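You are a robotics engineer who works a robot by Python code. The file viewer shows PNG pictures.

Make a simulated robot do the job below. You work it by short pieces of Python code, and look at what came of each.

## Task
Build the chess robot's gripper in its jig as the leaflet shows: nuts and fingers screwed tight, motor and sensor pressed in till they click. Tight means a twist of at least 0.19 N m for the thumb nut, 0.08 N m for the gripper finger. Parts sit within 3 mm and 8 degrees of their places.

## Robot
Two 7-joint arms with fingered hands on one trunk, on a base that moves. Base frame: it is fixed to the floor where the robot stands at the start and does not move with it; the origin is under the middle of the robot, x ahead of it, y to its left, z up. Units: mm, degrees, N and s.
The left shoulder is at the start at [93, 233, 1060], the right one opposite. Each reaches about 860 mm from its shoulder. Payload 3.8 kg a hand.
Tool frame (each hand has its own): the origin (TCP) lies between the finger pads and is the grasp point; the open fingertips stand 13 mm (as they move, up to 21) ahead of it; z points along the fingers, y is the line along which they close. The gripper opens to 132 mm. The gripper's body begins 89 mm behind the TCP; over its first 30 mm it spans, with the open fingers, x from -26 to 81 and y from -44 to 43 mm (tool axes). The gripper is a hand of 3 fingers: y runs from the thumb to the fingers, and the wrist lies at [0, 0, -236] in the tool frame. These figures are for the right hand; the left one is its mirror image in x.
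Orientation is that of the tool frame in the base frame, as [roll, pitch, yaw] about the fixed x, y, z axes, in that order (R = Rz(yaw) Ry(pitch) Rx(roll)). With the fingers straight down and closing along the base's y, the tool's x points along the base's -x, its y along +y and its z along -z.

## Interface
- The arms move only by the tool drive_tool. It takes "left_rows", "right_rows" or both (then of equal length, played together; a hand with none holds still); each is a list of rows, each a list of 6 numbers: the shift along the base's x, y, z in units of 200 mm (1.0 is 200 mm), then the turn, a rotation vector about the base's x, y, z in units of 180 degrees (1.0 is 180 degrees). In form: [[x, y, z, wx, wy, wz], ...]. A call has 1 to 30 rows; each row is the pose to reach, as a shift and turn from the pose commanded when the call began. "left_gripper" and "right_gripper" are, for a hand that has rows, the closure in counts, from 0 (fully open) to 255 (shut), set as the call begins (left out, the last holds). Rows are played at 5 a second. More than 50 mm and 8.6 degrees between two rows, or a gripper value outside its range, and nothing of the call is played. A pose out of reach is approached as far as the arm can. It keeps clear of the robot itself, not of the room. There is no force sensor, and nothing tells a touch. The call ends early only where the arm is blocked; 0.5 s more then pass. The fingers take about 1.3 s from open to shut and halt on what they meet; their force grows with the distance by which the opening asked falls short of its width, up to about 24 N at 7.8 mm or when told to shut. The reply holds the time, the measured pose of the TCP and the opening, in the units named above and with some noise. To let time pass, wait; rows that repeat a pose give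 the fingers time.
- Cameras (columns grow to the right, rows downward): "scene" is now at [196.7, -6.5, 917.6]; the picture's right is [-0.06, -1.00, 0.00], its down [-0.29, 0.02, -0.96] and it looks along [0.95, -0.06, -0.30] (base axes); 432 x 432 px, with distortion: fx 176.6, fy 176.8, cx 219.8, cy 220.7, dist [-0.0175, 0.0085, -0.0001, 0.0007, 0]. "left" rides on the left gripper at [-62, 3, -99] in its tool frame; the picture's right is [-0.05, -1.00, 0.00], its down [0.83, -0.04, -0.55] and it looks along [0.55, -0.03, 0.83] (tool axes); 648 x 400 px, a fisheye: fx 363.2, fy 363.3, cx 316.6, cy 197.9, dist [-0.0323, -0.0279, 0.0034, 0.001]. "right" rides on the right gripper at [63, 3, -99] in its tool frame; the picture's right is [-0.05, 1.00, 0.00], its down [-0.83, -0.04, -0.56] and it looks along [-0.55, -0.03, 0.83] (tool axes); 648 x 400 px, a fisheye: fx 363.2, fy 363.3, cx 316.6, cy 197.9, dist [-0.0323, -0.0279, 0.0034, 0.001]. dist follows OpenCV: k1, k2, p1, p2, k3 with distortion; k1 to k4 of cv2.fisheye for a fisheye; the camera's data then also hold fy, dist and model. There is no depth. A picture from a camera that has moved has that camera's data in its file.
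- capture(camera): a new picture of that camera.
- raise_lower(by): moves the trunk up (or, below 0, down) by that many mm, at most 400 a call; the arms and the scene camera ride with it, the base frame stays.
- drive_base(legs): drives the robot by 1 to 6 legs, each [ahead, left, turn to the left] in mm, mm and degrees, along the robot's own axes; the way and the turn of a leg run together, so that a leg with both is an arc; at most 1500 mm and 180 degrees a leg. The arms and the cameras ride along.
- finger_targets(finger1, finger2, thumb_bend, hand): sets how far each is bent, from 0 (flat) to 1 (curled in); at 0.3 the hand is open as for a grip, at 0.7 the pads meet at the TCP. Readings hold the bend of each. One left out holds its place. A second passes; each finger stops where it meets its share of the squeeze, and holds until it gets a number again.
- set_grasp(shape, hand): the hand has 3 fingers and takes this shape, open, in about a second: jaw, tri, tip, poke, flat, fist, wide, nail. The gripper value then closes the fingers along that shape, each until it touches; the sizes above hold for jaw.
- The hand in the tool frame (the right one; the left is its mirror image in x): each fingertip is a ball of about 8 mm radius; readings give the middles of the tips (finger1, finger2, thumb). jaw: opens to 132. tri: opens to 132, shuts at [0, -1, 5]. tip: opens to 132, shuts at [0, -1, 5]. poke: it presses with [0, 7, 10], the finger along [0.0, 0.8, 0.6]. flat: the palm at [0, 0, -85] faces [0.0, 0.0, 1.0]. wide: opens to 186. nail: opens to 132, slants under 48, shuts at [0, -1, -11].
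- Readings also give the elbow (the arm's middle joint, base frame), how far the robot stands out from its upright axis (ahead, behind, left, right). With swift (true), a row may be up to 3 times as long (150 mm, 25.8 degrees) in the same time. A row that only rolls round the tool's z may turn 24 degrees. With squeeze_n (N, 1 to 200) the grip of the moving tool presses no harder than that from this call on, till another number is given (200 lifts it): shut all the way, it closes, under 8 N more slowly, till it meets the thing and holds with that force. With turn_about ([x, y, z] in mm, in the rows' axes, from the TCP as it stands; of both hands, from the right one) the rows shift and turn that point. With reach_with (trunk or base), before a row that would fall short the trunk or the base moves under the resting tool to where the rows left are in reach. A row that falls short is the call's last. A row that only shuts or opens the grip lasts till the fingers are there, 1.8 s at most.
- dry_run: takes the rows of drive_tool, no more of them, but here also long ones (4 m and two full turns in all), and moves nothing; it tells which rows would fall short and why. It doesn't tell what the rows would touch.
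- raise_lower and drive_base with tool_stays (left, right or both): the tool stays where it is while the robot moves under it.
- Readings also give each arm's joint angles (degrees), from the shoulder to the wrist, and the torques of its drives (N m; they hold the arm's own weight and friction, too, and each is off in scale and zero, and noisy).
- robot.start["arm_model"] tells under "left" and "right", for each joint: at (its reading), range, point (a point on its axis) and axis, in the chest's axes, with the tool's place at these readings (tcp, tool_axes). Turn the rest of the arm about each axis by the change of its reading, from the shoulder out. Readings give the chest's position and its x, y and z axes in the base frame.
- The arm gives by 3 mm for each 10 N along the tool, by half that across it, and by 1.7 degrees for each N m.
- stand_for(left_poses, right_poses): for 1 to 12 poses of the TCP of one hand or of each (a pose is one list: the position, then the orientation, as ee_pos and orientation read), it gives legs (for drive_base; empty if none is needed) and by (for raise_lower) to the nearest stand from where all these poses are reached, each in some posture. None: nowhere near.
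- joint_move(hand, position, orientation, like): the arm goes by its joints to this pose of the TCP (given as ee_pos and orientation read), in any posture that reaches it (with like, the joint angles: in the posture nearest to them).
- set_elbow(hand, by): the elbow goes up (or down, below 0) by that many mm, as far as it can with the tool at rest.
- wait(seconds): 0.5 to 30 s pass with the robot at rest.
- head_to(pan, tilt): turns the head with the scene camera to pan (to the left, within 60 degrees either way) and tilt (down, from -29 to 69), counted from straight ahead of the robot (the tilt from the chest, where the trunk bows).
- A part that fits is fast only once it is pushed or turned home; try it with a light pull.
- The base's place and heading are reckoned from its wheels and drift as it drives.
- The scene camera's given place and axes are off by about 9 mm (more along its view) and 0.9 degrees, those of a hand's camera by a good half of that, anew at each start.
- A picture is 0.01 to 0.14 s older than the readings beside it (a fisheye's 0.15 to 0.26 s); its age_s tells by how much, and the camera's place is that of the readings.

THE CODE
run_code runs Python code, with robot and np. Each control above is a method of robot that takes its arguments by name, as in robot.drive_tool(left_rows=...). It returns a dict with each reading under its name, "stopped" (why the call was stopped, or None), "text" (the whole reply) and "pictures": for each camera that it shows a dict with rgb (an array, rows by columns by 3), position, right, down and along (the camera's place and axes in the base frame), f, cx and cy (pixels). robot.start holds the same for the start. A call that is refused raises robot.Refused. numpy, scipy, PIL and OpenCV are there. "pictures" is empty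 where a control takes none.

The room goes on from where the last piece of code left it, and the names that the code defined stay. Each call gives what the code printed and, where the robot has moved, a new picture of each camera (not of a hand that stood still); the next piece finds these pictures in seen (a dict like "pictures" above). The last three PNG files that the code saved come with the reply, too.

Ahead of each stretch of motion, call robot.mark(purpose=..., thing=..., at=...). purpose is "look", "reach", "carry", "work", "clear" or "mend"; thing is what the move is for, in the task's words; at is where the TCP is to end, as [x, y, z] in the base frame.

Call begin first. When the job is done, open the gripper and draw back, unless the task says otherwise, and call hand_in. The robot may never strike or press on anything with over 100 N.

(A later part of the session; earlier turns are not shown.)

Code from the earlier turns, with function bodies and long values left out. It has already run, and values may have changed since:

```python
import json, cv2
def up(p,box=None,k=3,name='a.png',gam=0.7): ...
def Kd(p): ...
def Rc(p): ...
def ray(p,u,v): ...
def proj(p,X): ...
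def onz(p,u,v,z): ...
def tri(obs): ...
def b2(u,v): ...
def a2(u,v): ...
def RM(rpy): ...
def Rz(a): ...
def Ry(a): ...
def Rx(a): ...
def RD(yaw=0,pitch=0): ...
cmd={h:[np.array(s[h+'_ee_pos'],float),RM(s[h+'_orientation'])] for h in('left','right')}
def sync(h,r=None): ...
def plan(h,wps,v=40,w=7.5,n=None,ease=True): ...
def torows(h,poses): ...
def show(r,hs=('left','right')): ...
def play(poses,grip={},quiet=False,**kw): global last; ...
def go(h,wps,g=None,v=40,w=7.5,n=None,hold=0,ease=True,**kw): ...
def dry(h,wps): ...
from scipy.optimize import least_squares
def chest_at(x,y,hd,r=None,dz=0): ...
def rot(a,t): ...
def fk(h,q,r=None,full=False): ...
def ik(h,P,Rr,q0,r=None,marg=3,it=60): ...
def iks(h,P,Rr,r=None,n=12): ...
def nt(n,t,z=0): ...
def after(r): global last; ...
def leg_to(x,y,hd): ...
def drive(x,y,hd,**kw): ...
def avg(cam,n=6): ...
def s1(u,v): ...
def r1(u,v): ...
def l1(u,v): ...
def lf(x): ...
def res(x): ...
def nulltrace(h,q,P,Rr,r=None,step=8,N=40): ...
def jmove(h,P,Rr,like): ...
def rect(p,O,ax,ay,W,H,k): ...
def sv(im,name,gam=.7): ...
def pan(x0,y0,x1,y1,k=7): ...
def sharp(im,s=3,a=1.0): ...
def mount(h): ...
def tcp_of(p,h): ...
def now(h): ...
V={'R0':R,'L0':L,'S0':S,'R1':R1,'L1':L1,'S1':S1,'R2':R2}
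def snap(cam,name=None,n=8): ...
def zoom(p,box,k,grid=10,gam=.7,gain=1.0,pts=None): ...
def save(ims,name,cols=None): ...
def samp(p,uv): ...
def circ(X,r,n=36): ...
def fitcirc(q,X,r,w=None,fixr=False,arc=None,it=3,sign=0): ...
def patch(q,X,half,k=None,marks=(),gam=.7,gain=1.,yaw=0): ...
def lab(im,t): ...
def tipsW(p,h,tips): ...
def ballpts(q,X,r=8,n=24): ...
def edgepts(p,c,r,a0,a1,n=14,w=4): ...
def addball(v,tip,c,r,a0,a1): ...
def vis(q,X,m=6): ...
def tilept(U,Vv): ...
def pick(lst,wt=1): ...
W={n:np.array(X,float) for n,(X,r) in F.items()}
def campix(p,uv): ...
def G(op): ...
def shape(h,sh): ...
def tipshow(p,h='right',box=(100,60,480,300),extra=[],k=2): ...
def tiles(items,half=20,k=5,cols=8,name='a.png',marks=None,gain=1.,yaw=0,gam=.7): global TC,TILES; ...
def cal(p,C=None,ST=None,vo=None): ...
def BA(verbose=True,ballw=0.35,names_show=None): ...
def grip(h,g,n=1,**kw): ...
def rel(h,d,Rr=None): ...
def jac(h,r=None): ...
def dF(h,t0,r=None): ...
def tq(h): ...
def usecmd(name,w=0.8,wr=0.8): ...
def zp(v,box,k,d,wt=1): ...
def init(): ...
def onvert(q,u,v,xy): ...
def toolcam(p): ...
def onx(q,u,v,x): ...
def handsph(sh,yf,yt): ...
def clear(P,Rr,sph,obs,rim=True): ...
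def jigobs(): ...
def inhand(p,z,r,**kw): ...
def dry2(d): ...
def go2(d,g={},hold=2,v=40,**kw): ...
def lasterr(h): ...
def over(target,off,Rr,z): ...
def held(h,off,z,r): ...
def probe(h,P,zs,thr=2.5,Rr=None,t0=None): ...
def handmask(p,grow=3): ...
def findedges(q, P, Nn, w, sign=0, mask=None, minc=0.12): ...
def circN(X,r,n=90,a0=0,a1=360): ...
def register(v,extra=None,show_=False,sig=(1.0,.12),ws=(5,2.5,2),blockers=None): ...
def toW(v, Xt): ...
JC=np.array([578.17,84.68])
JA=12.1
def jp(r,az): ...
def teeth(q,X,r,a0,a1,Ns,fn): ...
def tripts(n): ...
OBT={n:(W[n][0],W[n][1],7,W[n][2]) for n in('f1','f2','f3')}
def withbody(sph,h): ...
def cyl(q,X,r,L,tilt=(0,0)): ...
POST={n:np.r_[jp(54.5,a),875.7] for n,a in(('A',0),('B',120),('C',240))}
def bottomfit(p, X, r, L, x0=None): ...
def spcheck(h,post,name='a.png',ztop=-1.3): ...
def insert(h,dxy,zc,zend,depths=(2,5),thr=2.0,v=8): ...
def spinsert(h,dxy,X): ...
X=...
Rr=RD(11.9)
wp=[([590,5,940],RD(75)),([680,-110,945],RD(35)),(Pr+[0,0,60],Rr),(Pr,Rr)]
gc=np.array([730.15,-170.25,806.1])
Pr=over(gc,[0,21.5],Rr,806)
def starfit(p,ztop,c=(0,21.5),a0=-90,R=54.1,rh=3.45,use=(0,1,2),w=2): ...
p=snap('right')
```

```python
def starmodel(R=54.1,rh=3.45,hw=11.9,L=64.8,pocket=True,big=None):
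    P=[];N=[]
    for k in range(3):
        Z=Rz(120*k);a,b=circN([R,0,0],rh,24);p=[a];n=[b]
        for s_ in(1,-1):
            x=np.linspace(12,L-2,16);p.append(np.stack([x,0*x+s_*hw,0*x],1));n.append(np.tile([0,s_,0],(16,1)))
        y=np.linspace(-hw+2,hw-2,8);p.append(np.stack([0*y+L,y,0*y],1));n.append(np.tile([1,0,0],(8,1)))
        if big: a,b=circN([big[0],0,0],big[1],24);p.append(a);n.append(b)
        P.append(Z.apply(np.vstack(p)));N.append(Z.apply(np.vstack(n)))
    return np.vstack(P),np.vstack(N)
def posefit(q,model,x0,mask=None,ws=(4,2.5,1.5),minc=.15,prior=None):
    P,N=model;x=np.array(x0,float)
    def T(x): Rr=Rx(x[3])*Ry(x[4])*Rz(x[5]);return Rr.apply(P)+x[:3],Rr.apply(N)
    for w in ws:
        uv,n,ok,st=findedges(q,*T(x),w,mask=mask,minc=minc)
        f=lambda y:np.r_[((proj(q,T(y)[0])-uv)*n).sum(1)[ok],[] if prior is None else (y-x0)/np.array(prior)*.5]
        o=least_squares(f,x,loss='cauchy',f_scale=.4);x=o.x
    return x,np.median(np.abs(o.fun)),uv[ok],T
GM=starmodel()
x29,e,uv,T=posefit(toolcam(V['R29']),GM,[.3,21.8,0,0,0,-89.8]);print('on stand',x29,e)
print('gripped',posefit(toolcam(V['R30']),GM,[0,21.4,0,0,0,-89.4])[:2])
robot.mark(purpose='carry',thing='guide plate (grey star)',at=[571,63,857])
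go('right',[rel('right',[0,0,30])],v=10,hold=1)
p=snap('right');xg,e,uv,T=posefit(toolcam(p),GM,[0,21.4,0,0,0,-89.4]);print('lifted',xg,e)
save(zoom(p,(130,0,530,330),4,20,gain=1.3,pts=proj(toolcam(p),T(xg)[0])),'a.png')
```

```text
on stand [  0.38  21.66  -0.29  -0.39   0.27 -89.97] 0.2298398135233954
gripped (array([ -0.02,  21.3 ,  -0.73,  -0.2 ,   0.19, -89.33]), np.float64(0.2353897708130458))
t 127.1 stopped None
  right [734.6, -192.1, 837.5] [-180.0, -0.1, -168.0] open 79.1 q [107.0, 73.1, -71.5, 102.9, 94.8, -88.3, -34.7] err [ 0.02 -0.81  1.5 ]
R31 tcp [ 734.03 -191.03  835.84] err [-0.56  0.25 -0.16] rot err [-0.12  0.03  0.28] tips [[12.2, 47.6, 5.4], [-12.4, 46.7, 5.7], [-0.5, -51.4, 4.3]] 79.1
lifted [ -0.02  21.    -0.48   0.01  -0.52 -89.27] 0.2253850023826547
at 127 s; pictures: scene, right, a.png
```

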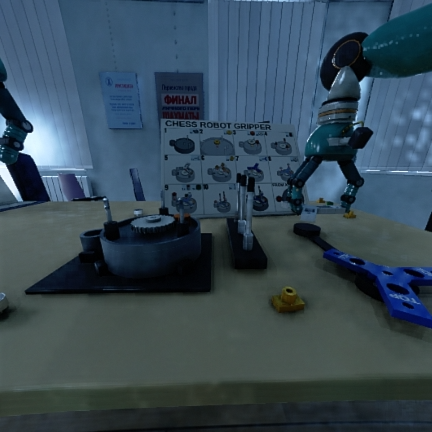

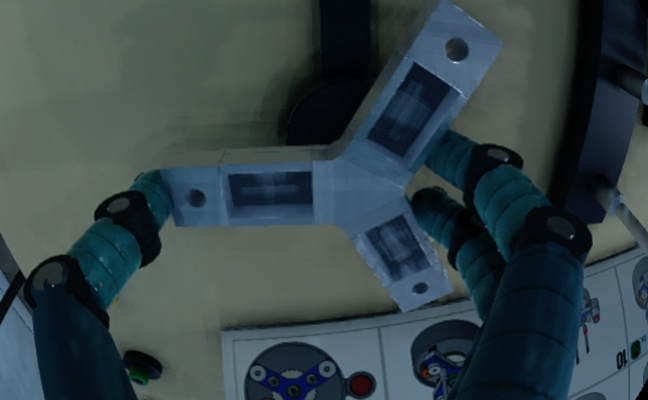

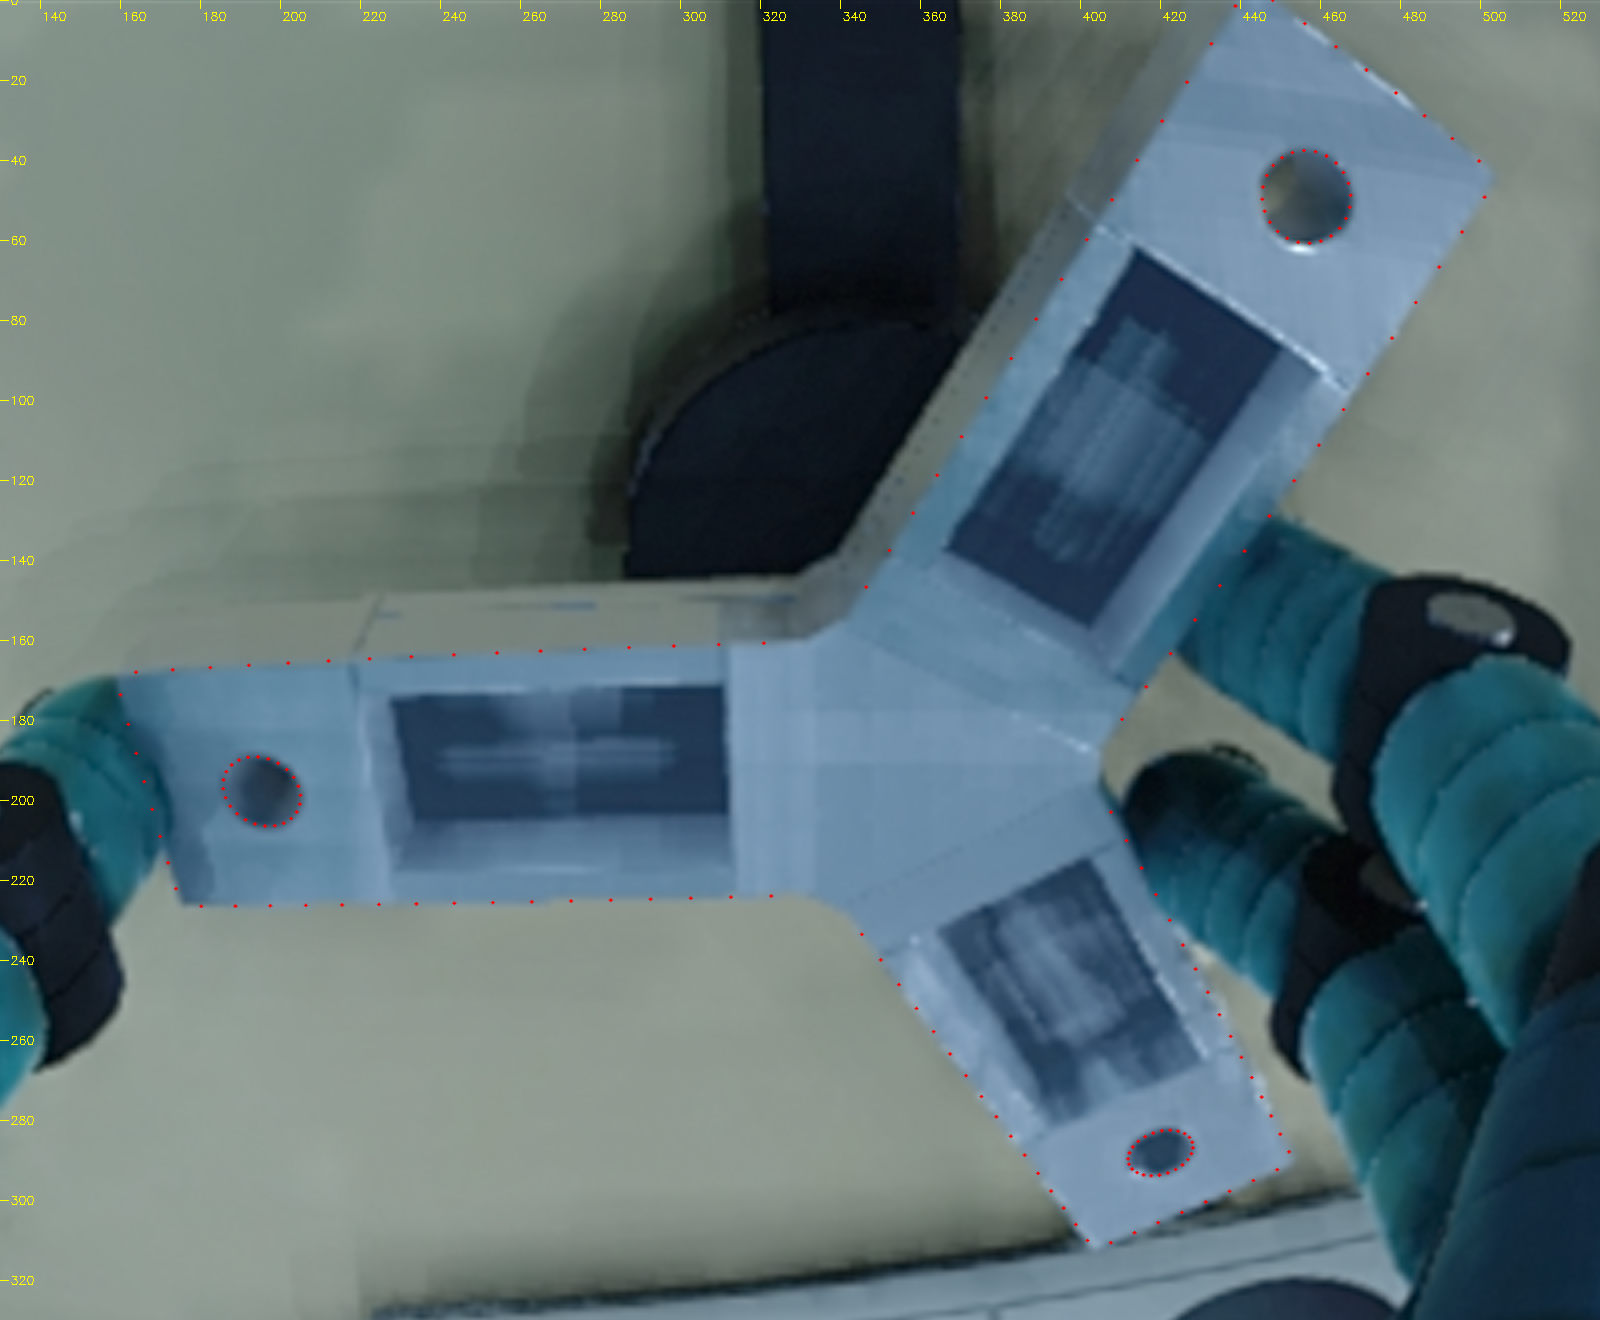

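```python
Rp=RD(-17.17);Pp=over(JC,xg[:2],Rp,908)
wp=[rel('right',[0,0,65]),([715,-160,938],RD(8)),([600,20,940],RD(-12)),(Pp+[0,0,12],Rp),(Pp,Rp)]
def starblock(v,x,T,th=12):
    out=[]
    for k in range(3):
        B=Rz(120*k).apply([[a,b,c] for a in(0,66) for b in(-13,13) for c in(0,th)]);out.append(toW(v,(Rx(x[3])*Ry(x[4])*Rz(x[5])).apply(B)+x[:3]))
    return out
def starcheck(model,x0,th,name='a.png'):
    p=snap('right');v=p['name'];usecmd(v,.6,.5)
    x,e,uv,T=posefit(toolcam(p),model,x0,ws=(3,2,1.5));print('in hand',x,e)
    register(v,blockers=starblock(v,x,T,th))
    Rr=Rx(x[3])*Ry(x[4])*Rz(x[5]);H=toW(v,Rr.apply([[54.1*np.cos(a),54.1*np.sin(a),th] for a in np.radians([0,120,240])])+x[:3])
    c=H.mean(0);az=np.degrees(np.arctan2(H[:,1]-c[1],H[:,0]-c[0]));print('holes',H,'centre',c,'az mod',az%120)
    save(zoom(p,(100,0,560,340),3,20,gain=1.3,pts=np.vstack([proj(toolcam(p),T(x)[0])]+[proj(cal(p),circ(POST[n],2.3,10)) for n in 'ABC'])),name)
    return v,x,c,np.mean(az%120)
if dry2({'right':wp}):
    go('right',wp,v=28,hold=2)
    v,xg,c,az=starcheck(GM,xg,12)
    tiles([(n,v) for n in('tA','tB','tC')],half=8,k=14,cols=3,name='b.png')
```

```text
every row is in reach
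t 130.8 stopped None
  right [572.4, 65.0, 907.1] [179.8, -0.2, 162.7] open 79.0 q [129.2, 35.3, -74.5, 98.8, 103.2, -91.3, 32.5] err [ 0.45  0.37 -0.9 ]
R32 tcp [570.23  64.61 908.59] err [-1.72 -0.02  0.59] rot err [0.17 0.15 0.1 ] tips [[12.2, 47.6, 5.4], [-12.4, 46.7, 5.7], [-0.5, -51.4, 4.3]] 79.0
in hand [ -0.19  20.96  -0.55  -0.25  -0.42 -89.46] 0.24204181198545668
R32 reg [ 0.43  0.29 -0.78  0.01 -0.01  0.01] n 53 med px 0.23
holes [[561.75  33.4  895.73]
 [541.71 124.94 895.93]
 [631.    96.53 896.47]] centre [578.16  84.96 896.04] az mod [12.35 12.35 12.35]
at 131 s; pictures: scene, right, a.png, b.png
```

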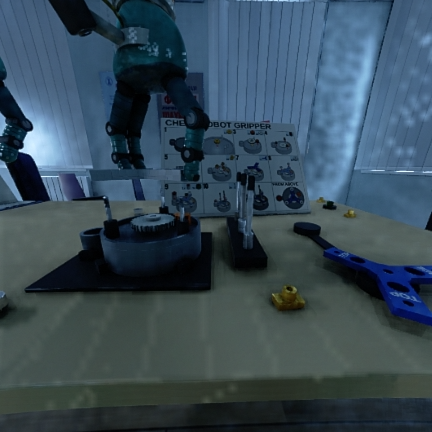

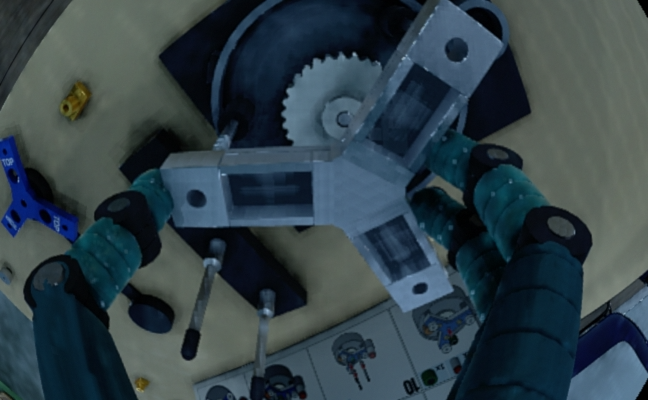

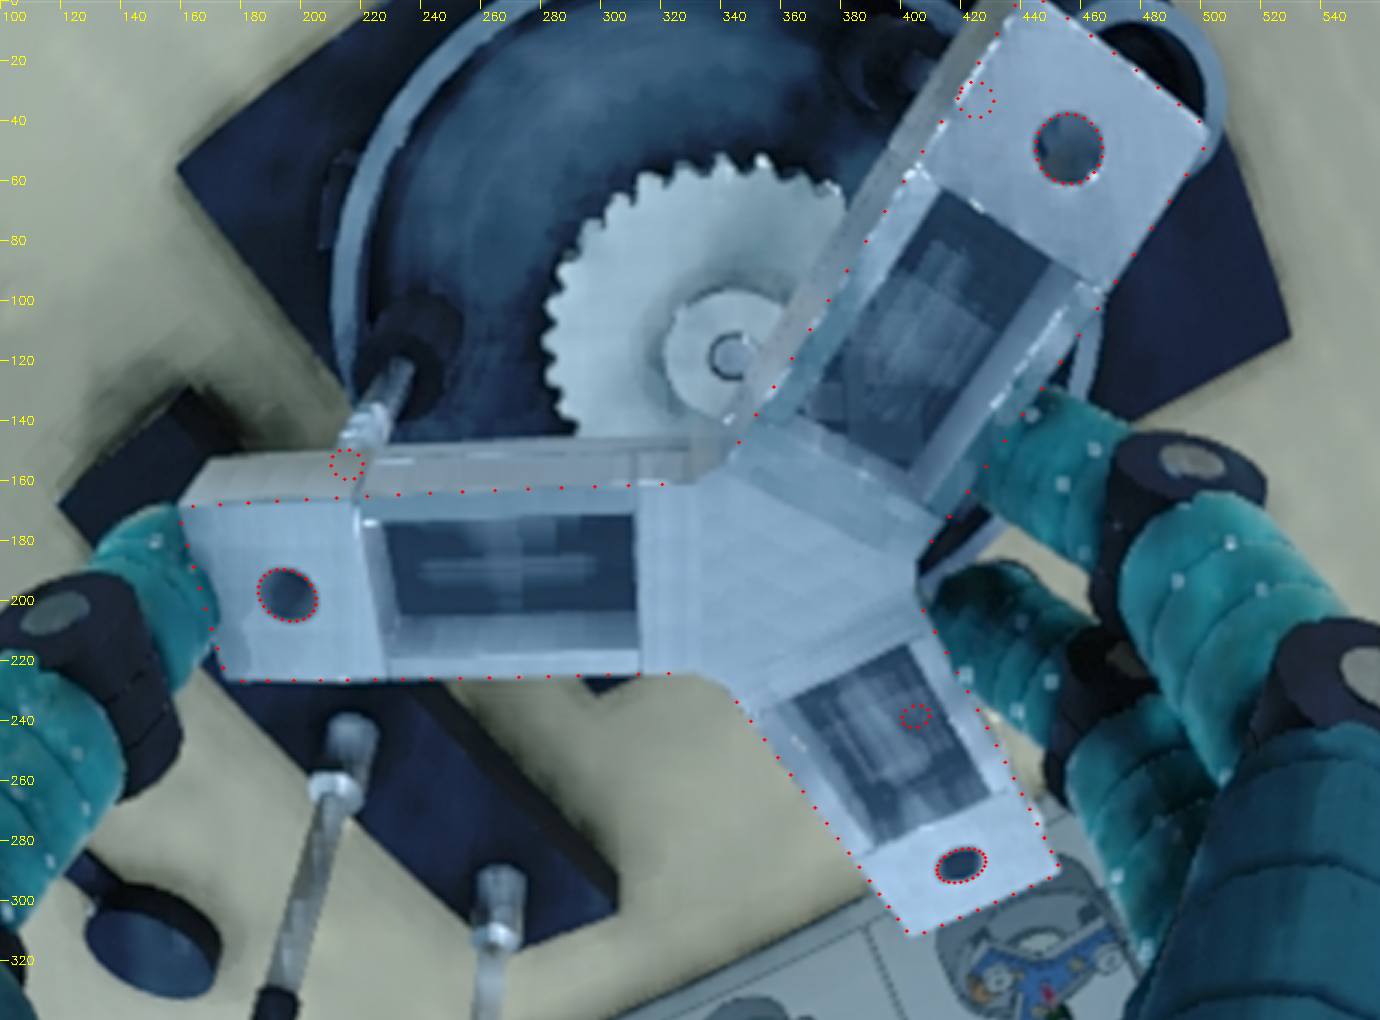

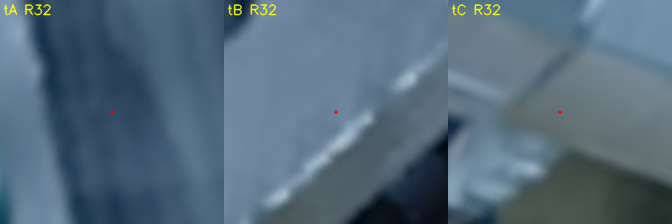

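```python
print(fitcirc(cal(V[v]),[*JC,842.8],11,w=1.5,arc=(150,330)))
Rp=RD(-17.37);cmd_new=over(JC,xg[:2],Rp,908)-over(JC,xg[:2],RD(-17.17),908)
P=cmd['right'][0]+cmd_new+[0,-.25,0]
go('right',[([P[0],P[1],890],Rp)],v=8,quiet=True);t0=tq('right')
ok=probe('right',P,[886,883.5],t0=t0,thr=2.5)
p=snap('right');x2,e,uv,T=posefit(toolcam(p),GM,xg,ws=(3,2,1.5));print(x2,e)
save(zoom(p,(100,0,560,340),3,20,gain=1.3),'a.png')
```

```text
(array([577.86,  84.97, 842.8 ]), np.float64(11.043015841503939), np.float64(0.06580853352336918))
z 886 F 1.0 read [ 0.32  0.2  -0.1 ] cam [-0.79 -0.06 -1.74]
z 883.5 F 0.1 read [-0.08  0.5   0.2 ] cam [-1.26  0.1  -1.  ]
R33 tcp [570.62  64.5  882.5 ] err [-1.26  0.1  -1.  ] rot err [0.25 0.2  0.25] tips [[12.2, 47.6, 5.4], [-12.4, 46.7, 5.7], [-0.5, -51.4, 4.3]] 78.9
[ -0.18  21.02  -0.57  -0.32  -0.36 -89.51] 0.2403573508956889
at 133 s; pictures: scene, right, a.png
```

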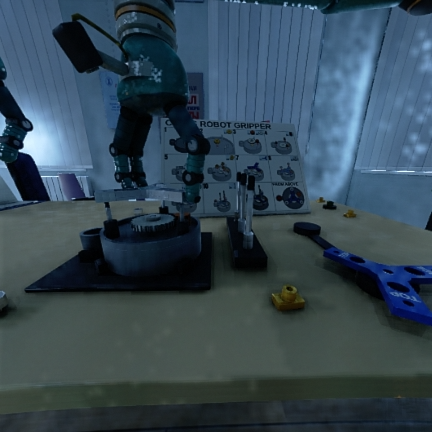

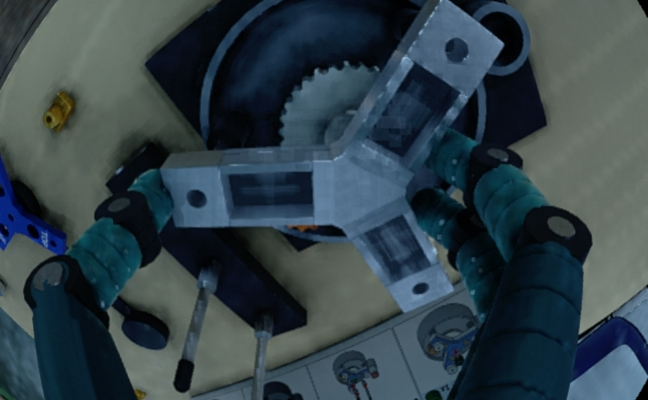

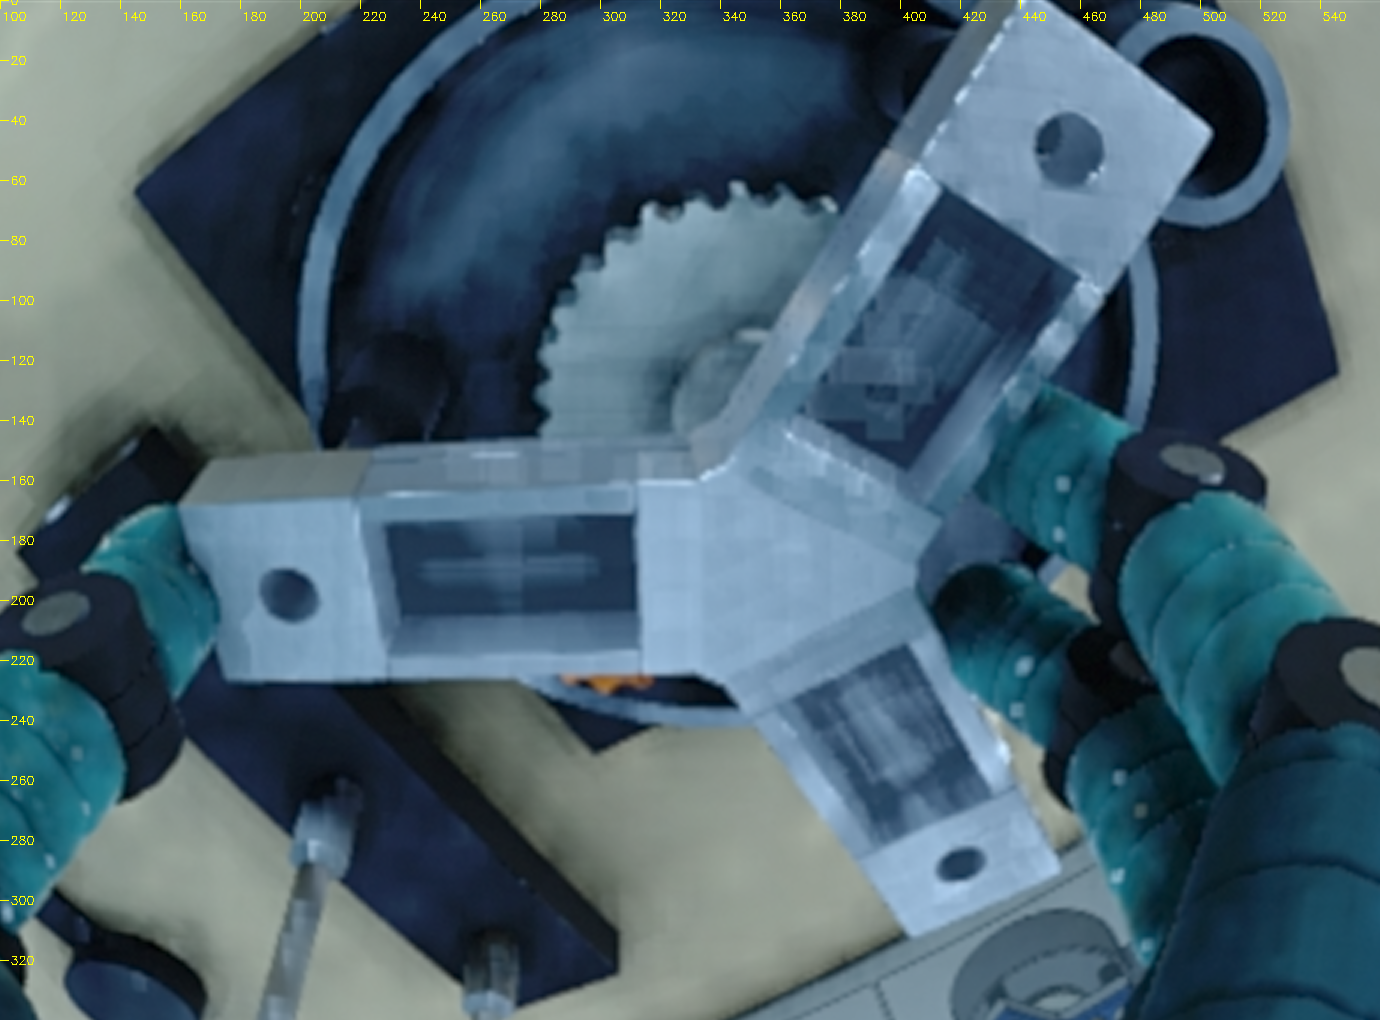

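```python
go('right',[([P[0],P[1],858.5],None)],v=7,quiet=True);print(dF('right',t0))
ok=probe('right',P,[856,854.8],t0=t0,thr=2.0)
p=snap('right');v=p['name'];usecmd(v,.6,.5);x2,e,uv,T=posefit(toolcam(p),GM,xg,ws=(3,2,1.5));print(x2,e)
register(v,blockers=starblock(v,x2,T));print(toW(v,x2[:3]))
save(zoom(snap('scene'),(70,180,220,280),8,10,gain=1.4),'b.png')
```

```text
0.009939132130291425
z 856 F -0.2 read [0.52 0.7  0.8 ] cam [0.41 0.58 0.79]
z 854.8 F 3.0 read [0.52 0.7  1.7 ] cam [0.35 0.59 1.71]
R34 tcp [572.23  64.99 856.51] err [0.35 0.59 1.71] rot err [0.29 0.08 0.27] tips [[12.2, 47.6, 5.4], [-12.4, 46.7, 5.7], [-0.5, -51.4, 4.3]] 78.9
[ -0.35  20.96  -0.47  -0.6    0.1  -89.55] 0.2848974162475332
R34 reg [-0.34 -0.5  -0.03  0.01 -0.02 -0.01] n 89 med px 0.24
[578.25  84.05 855.98]
S13
at 135 s; pictures: scene, right, b.png
```

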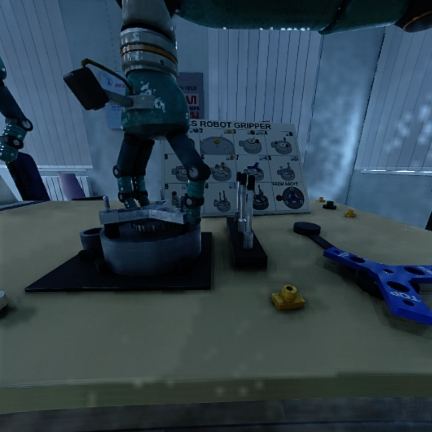

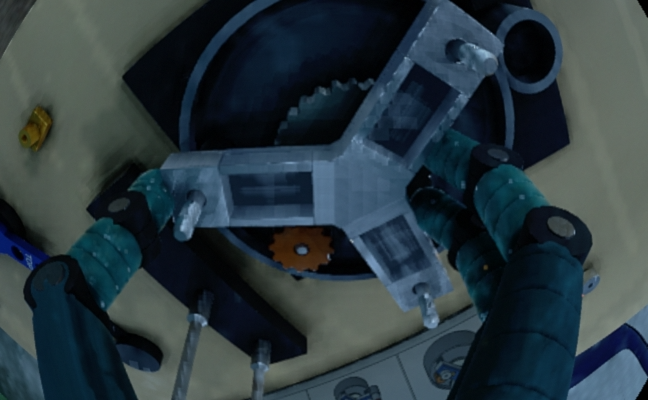

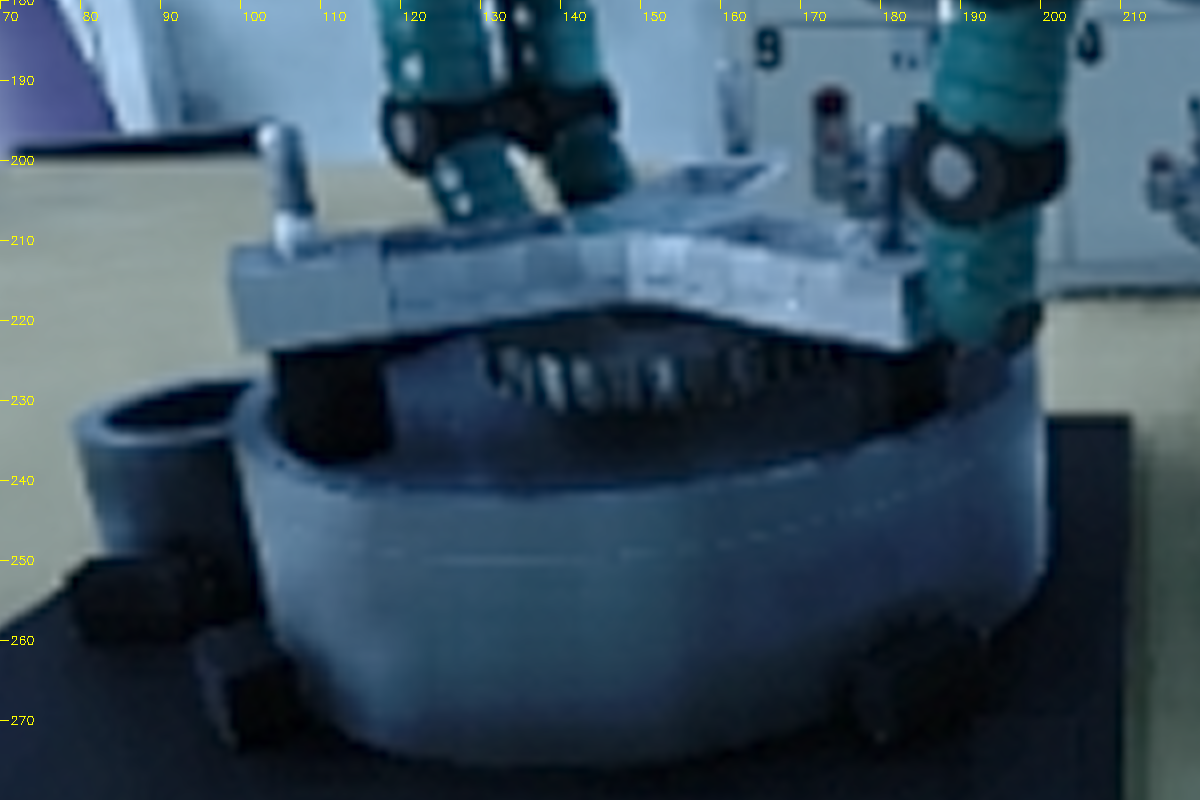

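```python
robot.mark(purpose='clear',thing='guide plate (grey star)',at=[572,64,915])
go('right',[rel('right',[0,0,1.2])],g=G(98),squeeze_n=200,hold=3,quiet=True)
go('right',[rel('right',[0,0,58])],v=25,hold=2)
p=snap('right');v=p['name'];usecmd(v,.6,.5)
GW=np.array([*JC,855.9,0,0,JA])
def worldblock(x,th=12): return [ (Rz(x[5]+120*k)).apply([[a,b,-c] for a in(0,66) for b in(-13,13) for c in(0,th)])+x[:3] for k in range(3)]
register(v,blockers=worldblock(GW))
GW,e,uv,T=posefit(cal(p),GM,GW,mask=handmask(p),prior=[3,3,.5,.2,.2,3]);print(GW,e)
save([patch(cal(p),np.r_[jp(29.4,a),855.9],20,14,yaw=JA+a) for a in(0,120,240)],'a.png')
ims=[]
for u,n in(('R8','sl2'),('R10','sl2'),('R17','sl2'),('R18','sl2'),('L7','sl1'),('L16','sl1'),('R34','sl1'),('R33','sl1')):
    for z in(787,):ims.append(lab(patch(cal(V[u]),[*W[n][:2],z],22,9,marks=[[*W[n][:2],z]]),u+n))
save(ims,'b.png',4)
```

```text
t 137.8 stopped None
  right [572.2, 64.1, 913.6] [-179.9, 0.0, 162.9] open 98.0 q [129.6, 35.2, -73.9, 98.6, 103.7, -92.4, 32.5] err [ 0.32 -0.3  -0.4 ]
R35 tcp [570.74  63.2  913.46] err [-1.14 -1.2  -0.54] rot err [-0.2   0.01  0.23] tips [[12.2, 56.9, 5.1], [-12.5, 57.2, 5.0], [-0.3, -59.3, 4.6]] 98.0
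R35 reg [-0.19 -0.18  0.35  0.01 -0.04 -0.  ] n 114 med px 0.24
[577.96  83.88 857.03   0.07   0.69  12.09] 0.2522907019265259
at 138 s; pictures: scene, right, a.png, b.png
```

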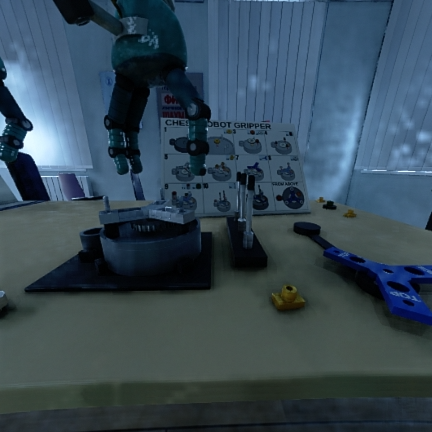

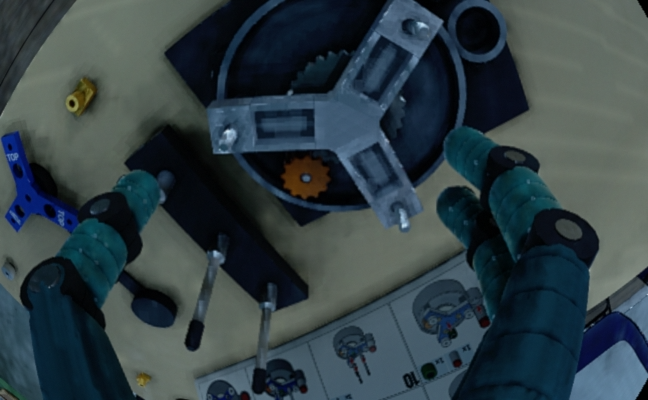

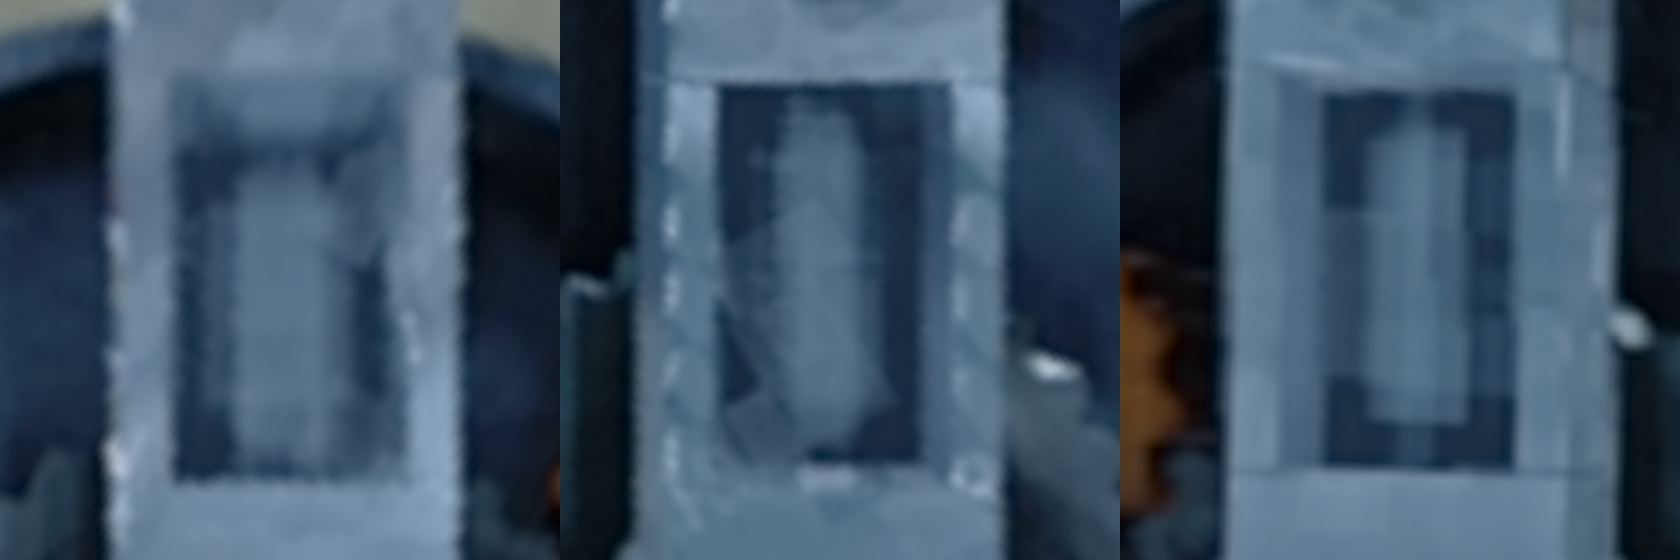

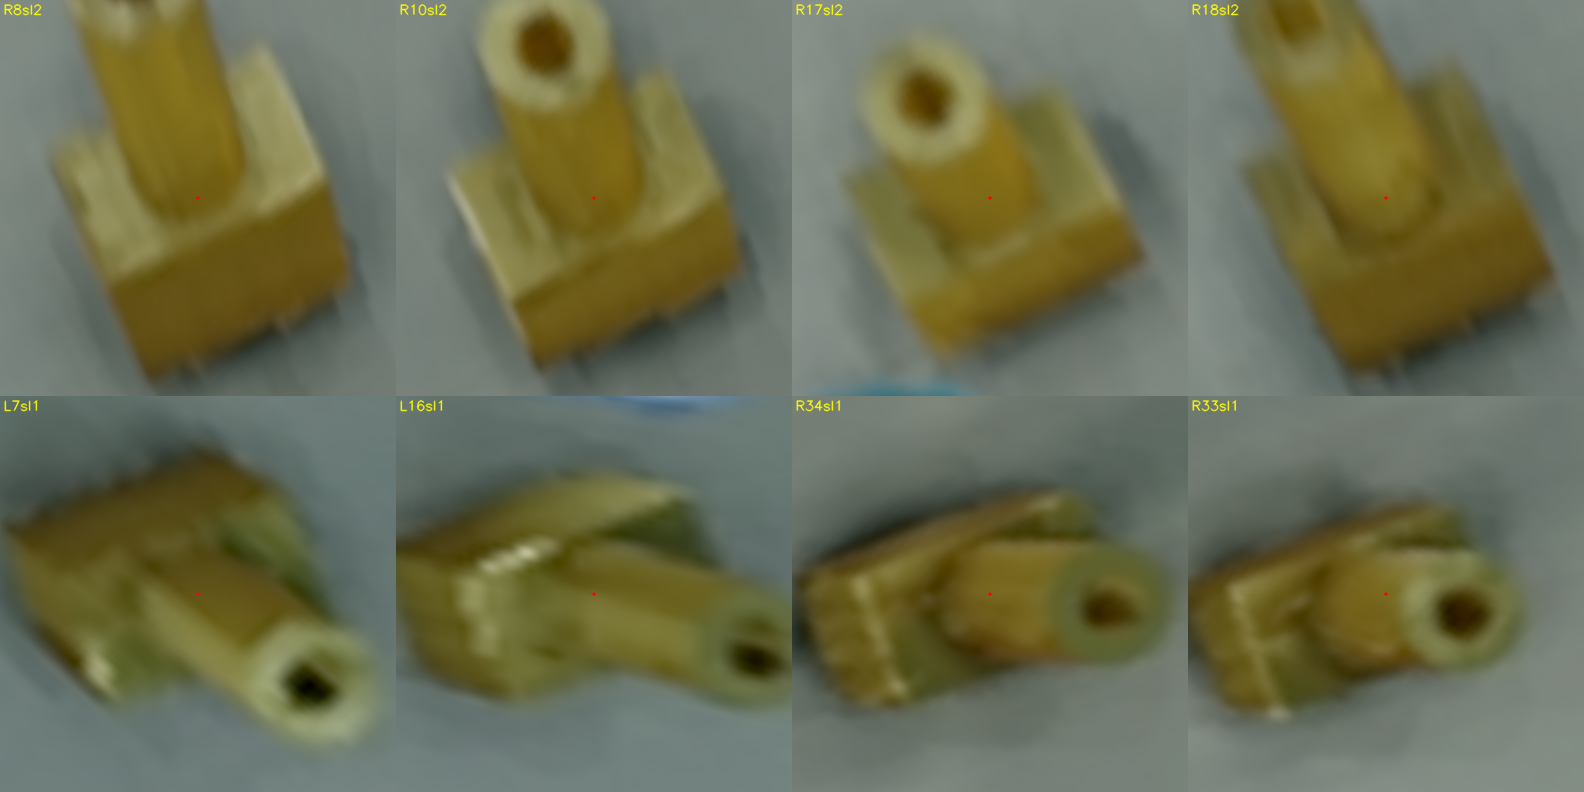

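```python
Rr=RD(-70);Pr=over(W['sl1'],[0,3],Rr,826)
print(clear([Pr[0],Pr[1],801],Rr,withbody(handsph('tri',22,23),'right'),OBT,rim=False))
wp=[([535,0,925],RD(-35)),([508,-90,890],RD(-65)),(Pr,Rr)]
if dry2({'right':wp}):
    robot.mark(purpose='reach',thing='brass slider',at=[Pr[0],Pr[1],801])
    go('right',wp,g=G(27),v=25,hold=3)
    p=snap('right');v=p['name'];usecmd(v,.6,.5);q=cal(p)
    X,r_,e=fitcirc(q,W['sl1'],6.5,w=2);print(X,r_,fitcirc(q,X,2.7,w=1.2))
    save([patch(q,[X[0],X[1],z],20,20,yaw=-70,marks=[[X[0],X[1],z]]) for z in(788,780)],'a.png')
```

```text
(33.2, 'f1')
every row is in reach
t 140.9 stopped None
  right [506.4, -97.8, 826.2] [180.0, 0.1, 110.2] open 26.6 q [121.2, 58.7, -82.5, 139.0, 94.5, -80.1, 99.1] err [-0.03 -0.66  0.2 ]
R36 tcp [506.52 -97.64 825.19] err [ 0.1  -0.5  -0.81] rot err [-0.08 -0.02  0.18] tips [[12.1, 21.0, 5.6], [-12.0, 21.5, 4.4], [0.1, -23.6, 4.0]] 26.6
[509.37 -95.72 798.3 ] 7.065915038619584 (array([509.84, -95.11, 798.3 ]), np.float64(3.022987700725508), np.float64(0.055433171532191225))
at 141 s; pictures: scene, right, a.png
```

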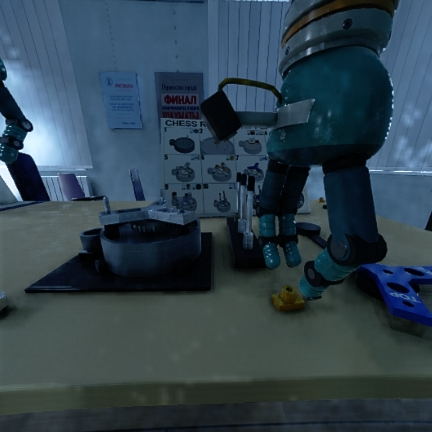

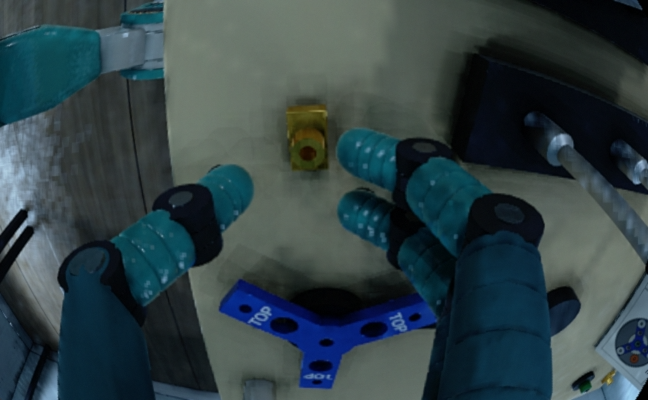

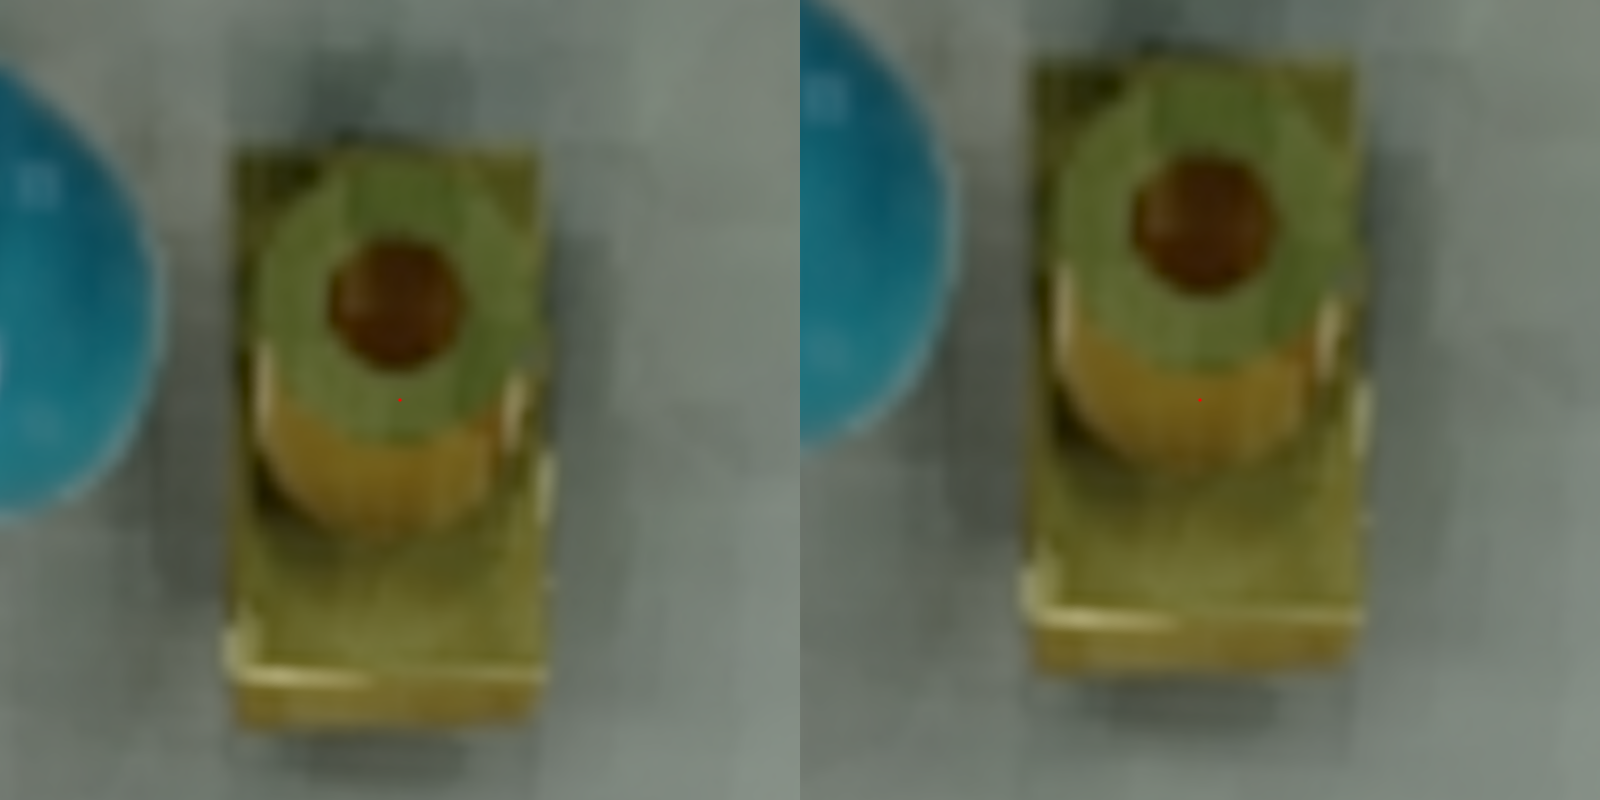

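```python
def slmodel(hl=13.2,hw=7.9,rb=6.6,rh=3.0,hb=10.6,th=7.3):
    # origin: top of boss; z down (tool frame)
    P=[];N=[]
    for r in(rb,rh):a,b=circN([0,0,0],r,30);P.append(a);N.append(b)
    x=np.linspace(-hl+1,hl-1,22);y=np.linspace(-hw+1,hw-1,12)
    for s_ in(1,-1):
        P.append(np.stack([x,0*x+s_*hw,0*x+hb],1));N.append(np.tile([0,s_,0],(22,1)))
        P.append(np.stack([0*y+s_*hl,y,0*y+hb],1));N.append(np.tile([s_,0,0],(12,1)))
    P.append(np.stack([0*y+hl,y,0*y+hb+th],1));N.append(np.tile([1,0,0],(12,1)))
    return np.vstack(P).astype(float),np.vstack(N).astype(float)
SM=slmodel()
def slshow(p,x,k=7):
    q=toolcam(p);Rr=Rx(x[3])*Ry(x[4])*Rz(x[5]);return zoom(p,(250,110,370,240),k,10,gain=1.4,pts=proj(q,Rr.apply(SM[0])+x[:3]))
Xs=np.array([509.84,-95.11]);Pr=over(Xs,[0,3.3],Rr,801.3)
go('right',[(Pr,Rr)],v=10,hold=1,quiet=True)
p=snap('right');x0,e,uv,T=posefit(toolcam(p),SM,[0,3.3,3,0,0,0],prior=[3,3,1,.3,.3,5]);print(x0,e);a=slshow(p,x0)
grip('right',255,squeeze_n=6,n=2)
robot.mark(purpose='carry',thing='brass slider',at=[*jp(29.4,120),872])
go('right',[rel('right',[0,0,25])],v=8,hold=1,quiet=True)
p=snap('right');save([a,slshow(p,x0)],'a.png')
```

```text
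R37 tcp [506.47 -96.46 801.38] err [-0.27 -0.22  0.08] rot err [ 0.03 -0.02  0.14] tips [[12.1, 21.0, 5.6], [-12.0, 21.5, 4.4], [0.1, -23.6, 4.0]] 26.6
[ 0.35  3.64  3.38  1.25 -0.25  0.09] 0.2312767372498189
t 143.8 stopped None
  right [506.6, -96.5, 802.2] [179.9, 0.1, 110.2] open 4.7 q [118.3, 57.4, -84.7, 138.8, 89.7, -79.1, 100.0] err [-0.14 -0.26  0.9 ]
R38 tcp [506.77 -96.11 825.03] err [ 0.03  0.13 -1.27] rot err [-0.08 -0.15  0.22] tips [[11.8, 7.9, 4.7], [-11.9, 9.1, 3.2], [0.4, -9.8, 3.3]] 4.5
at 145 s; pictures: scene, right, a.png
```

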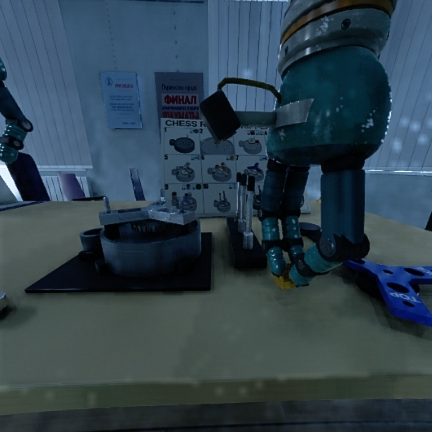

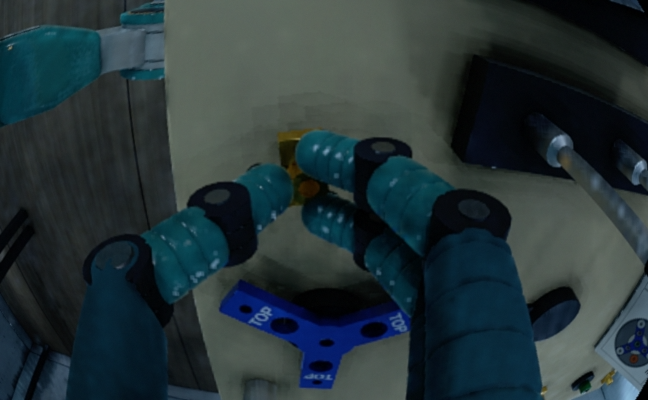

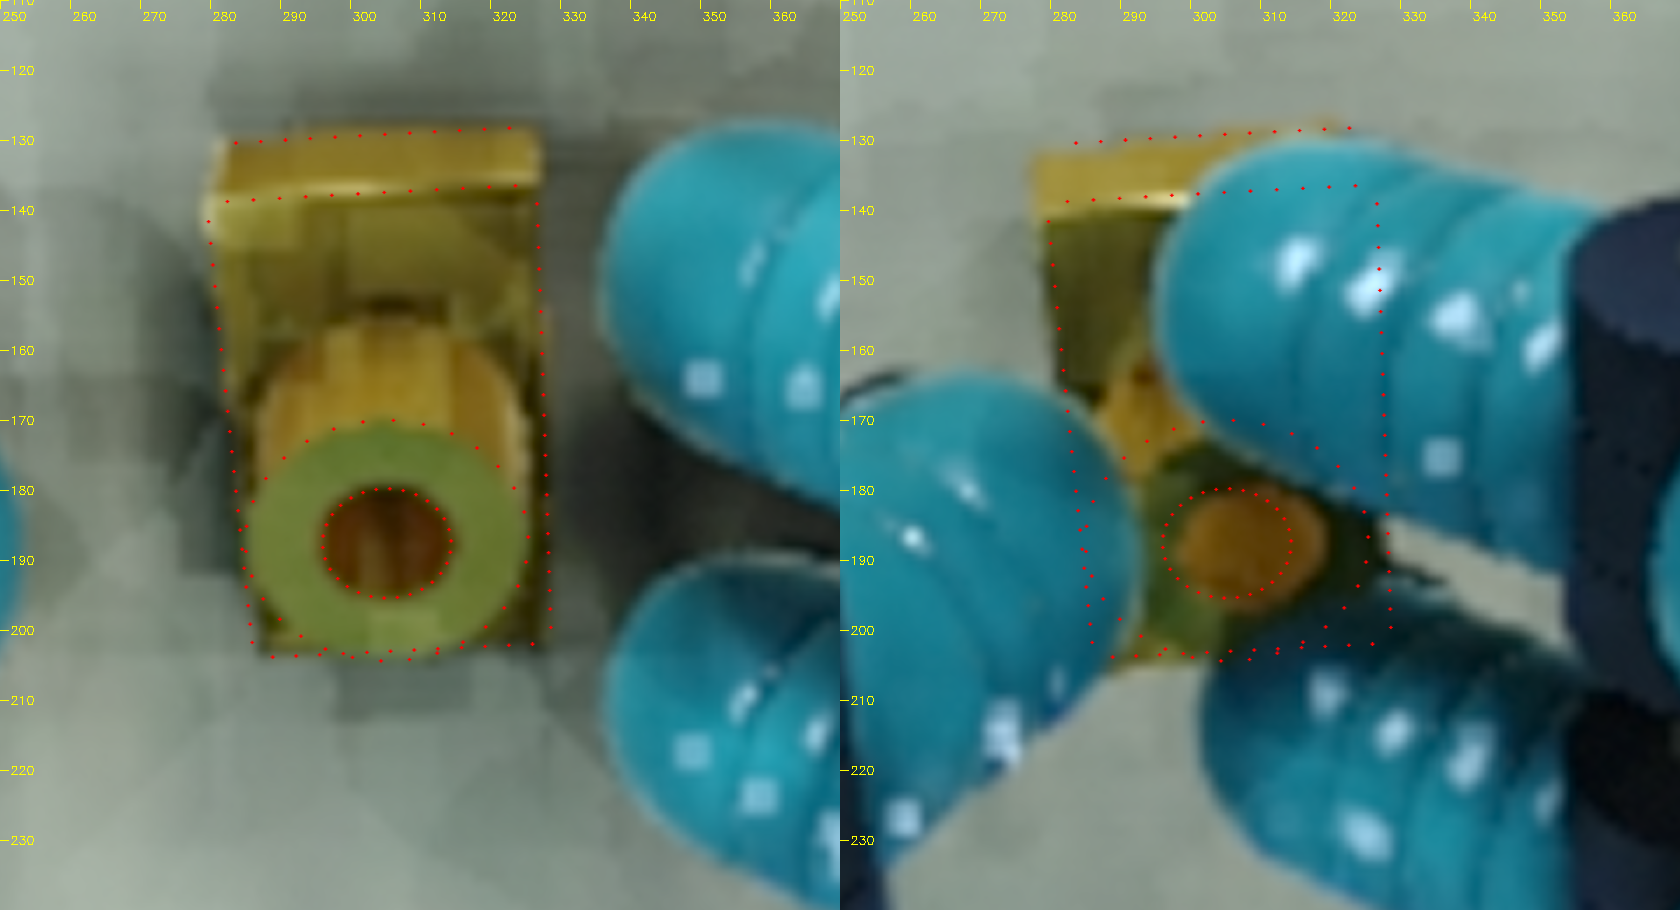

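```python
def tealmask(p,grow=2):
    c=cv2.GaussianBlur(np.asarray(p['rgb'],np.float32),(0,0),.8)+2
    m=((c[...,0]<.62*c[...,1])&(c[...,0]<.62*c[...,2])).astype(np.uint8)
    m=cv2.morphologyEx(m,cv2.MORPH_CLOSE,np.ones((7,7),np.uint8))
    return cv2.dilate(m,np.ones((2*grow+1,2*grow+1),np.uint8))
def slfit(p,x0,prior=(3,3,.7,6,4,4),ws=(3,2,1.5)):
    q=toolcam(p);m=tealmask(p);P,N=SM
    Rr=Rx(x0[3])*Ry(x0[4])*Rz(x0[5]);uv=proj(q,Rr.apply(P)+x0[:3])
    boss=cv2.convexHull(proj(q,Rr.apply(np.vstack([circ([0,0,0],7),circ([0,0,10.6],7)]))+x0[:3]).astype(np.float32))
    keep=np.array([P[i,2]==0 or cv2.pointPolygonTest(boss,tuple(map(float,uv[i])),False)<0 for i in range(len(P))])
    x,e,uv,T=posefit(q,(P[keep],N[keep]),x0,mask=m,ws=ws,prior=prior,minc=.25)
    return x,e,uv
xs,e,uv=slfit(p,np.array([0,4.7,3.4,5,0,-1]));print(xs,e,len(uv))
save([slshow(p,xs),zoom(p,(250,110,370,240),7,10,gain=1.4,pts=uv)],'a.png')
```

```text
[ 0.21  4.86  3.33  8.62 -0.12 -1.16] 0.2981970832031082 57
at 145 s; pictures: a.png
```

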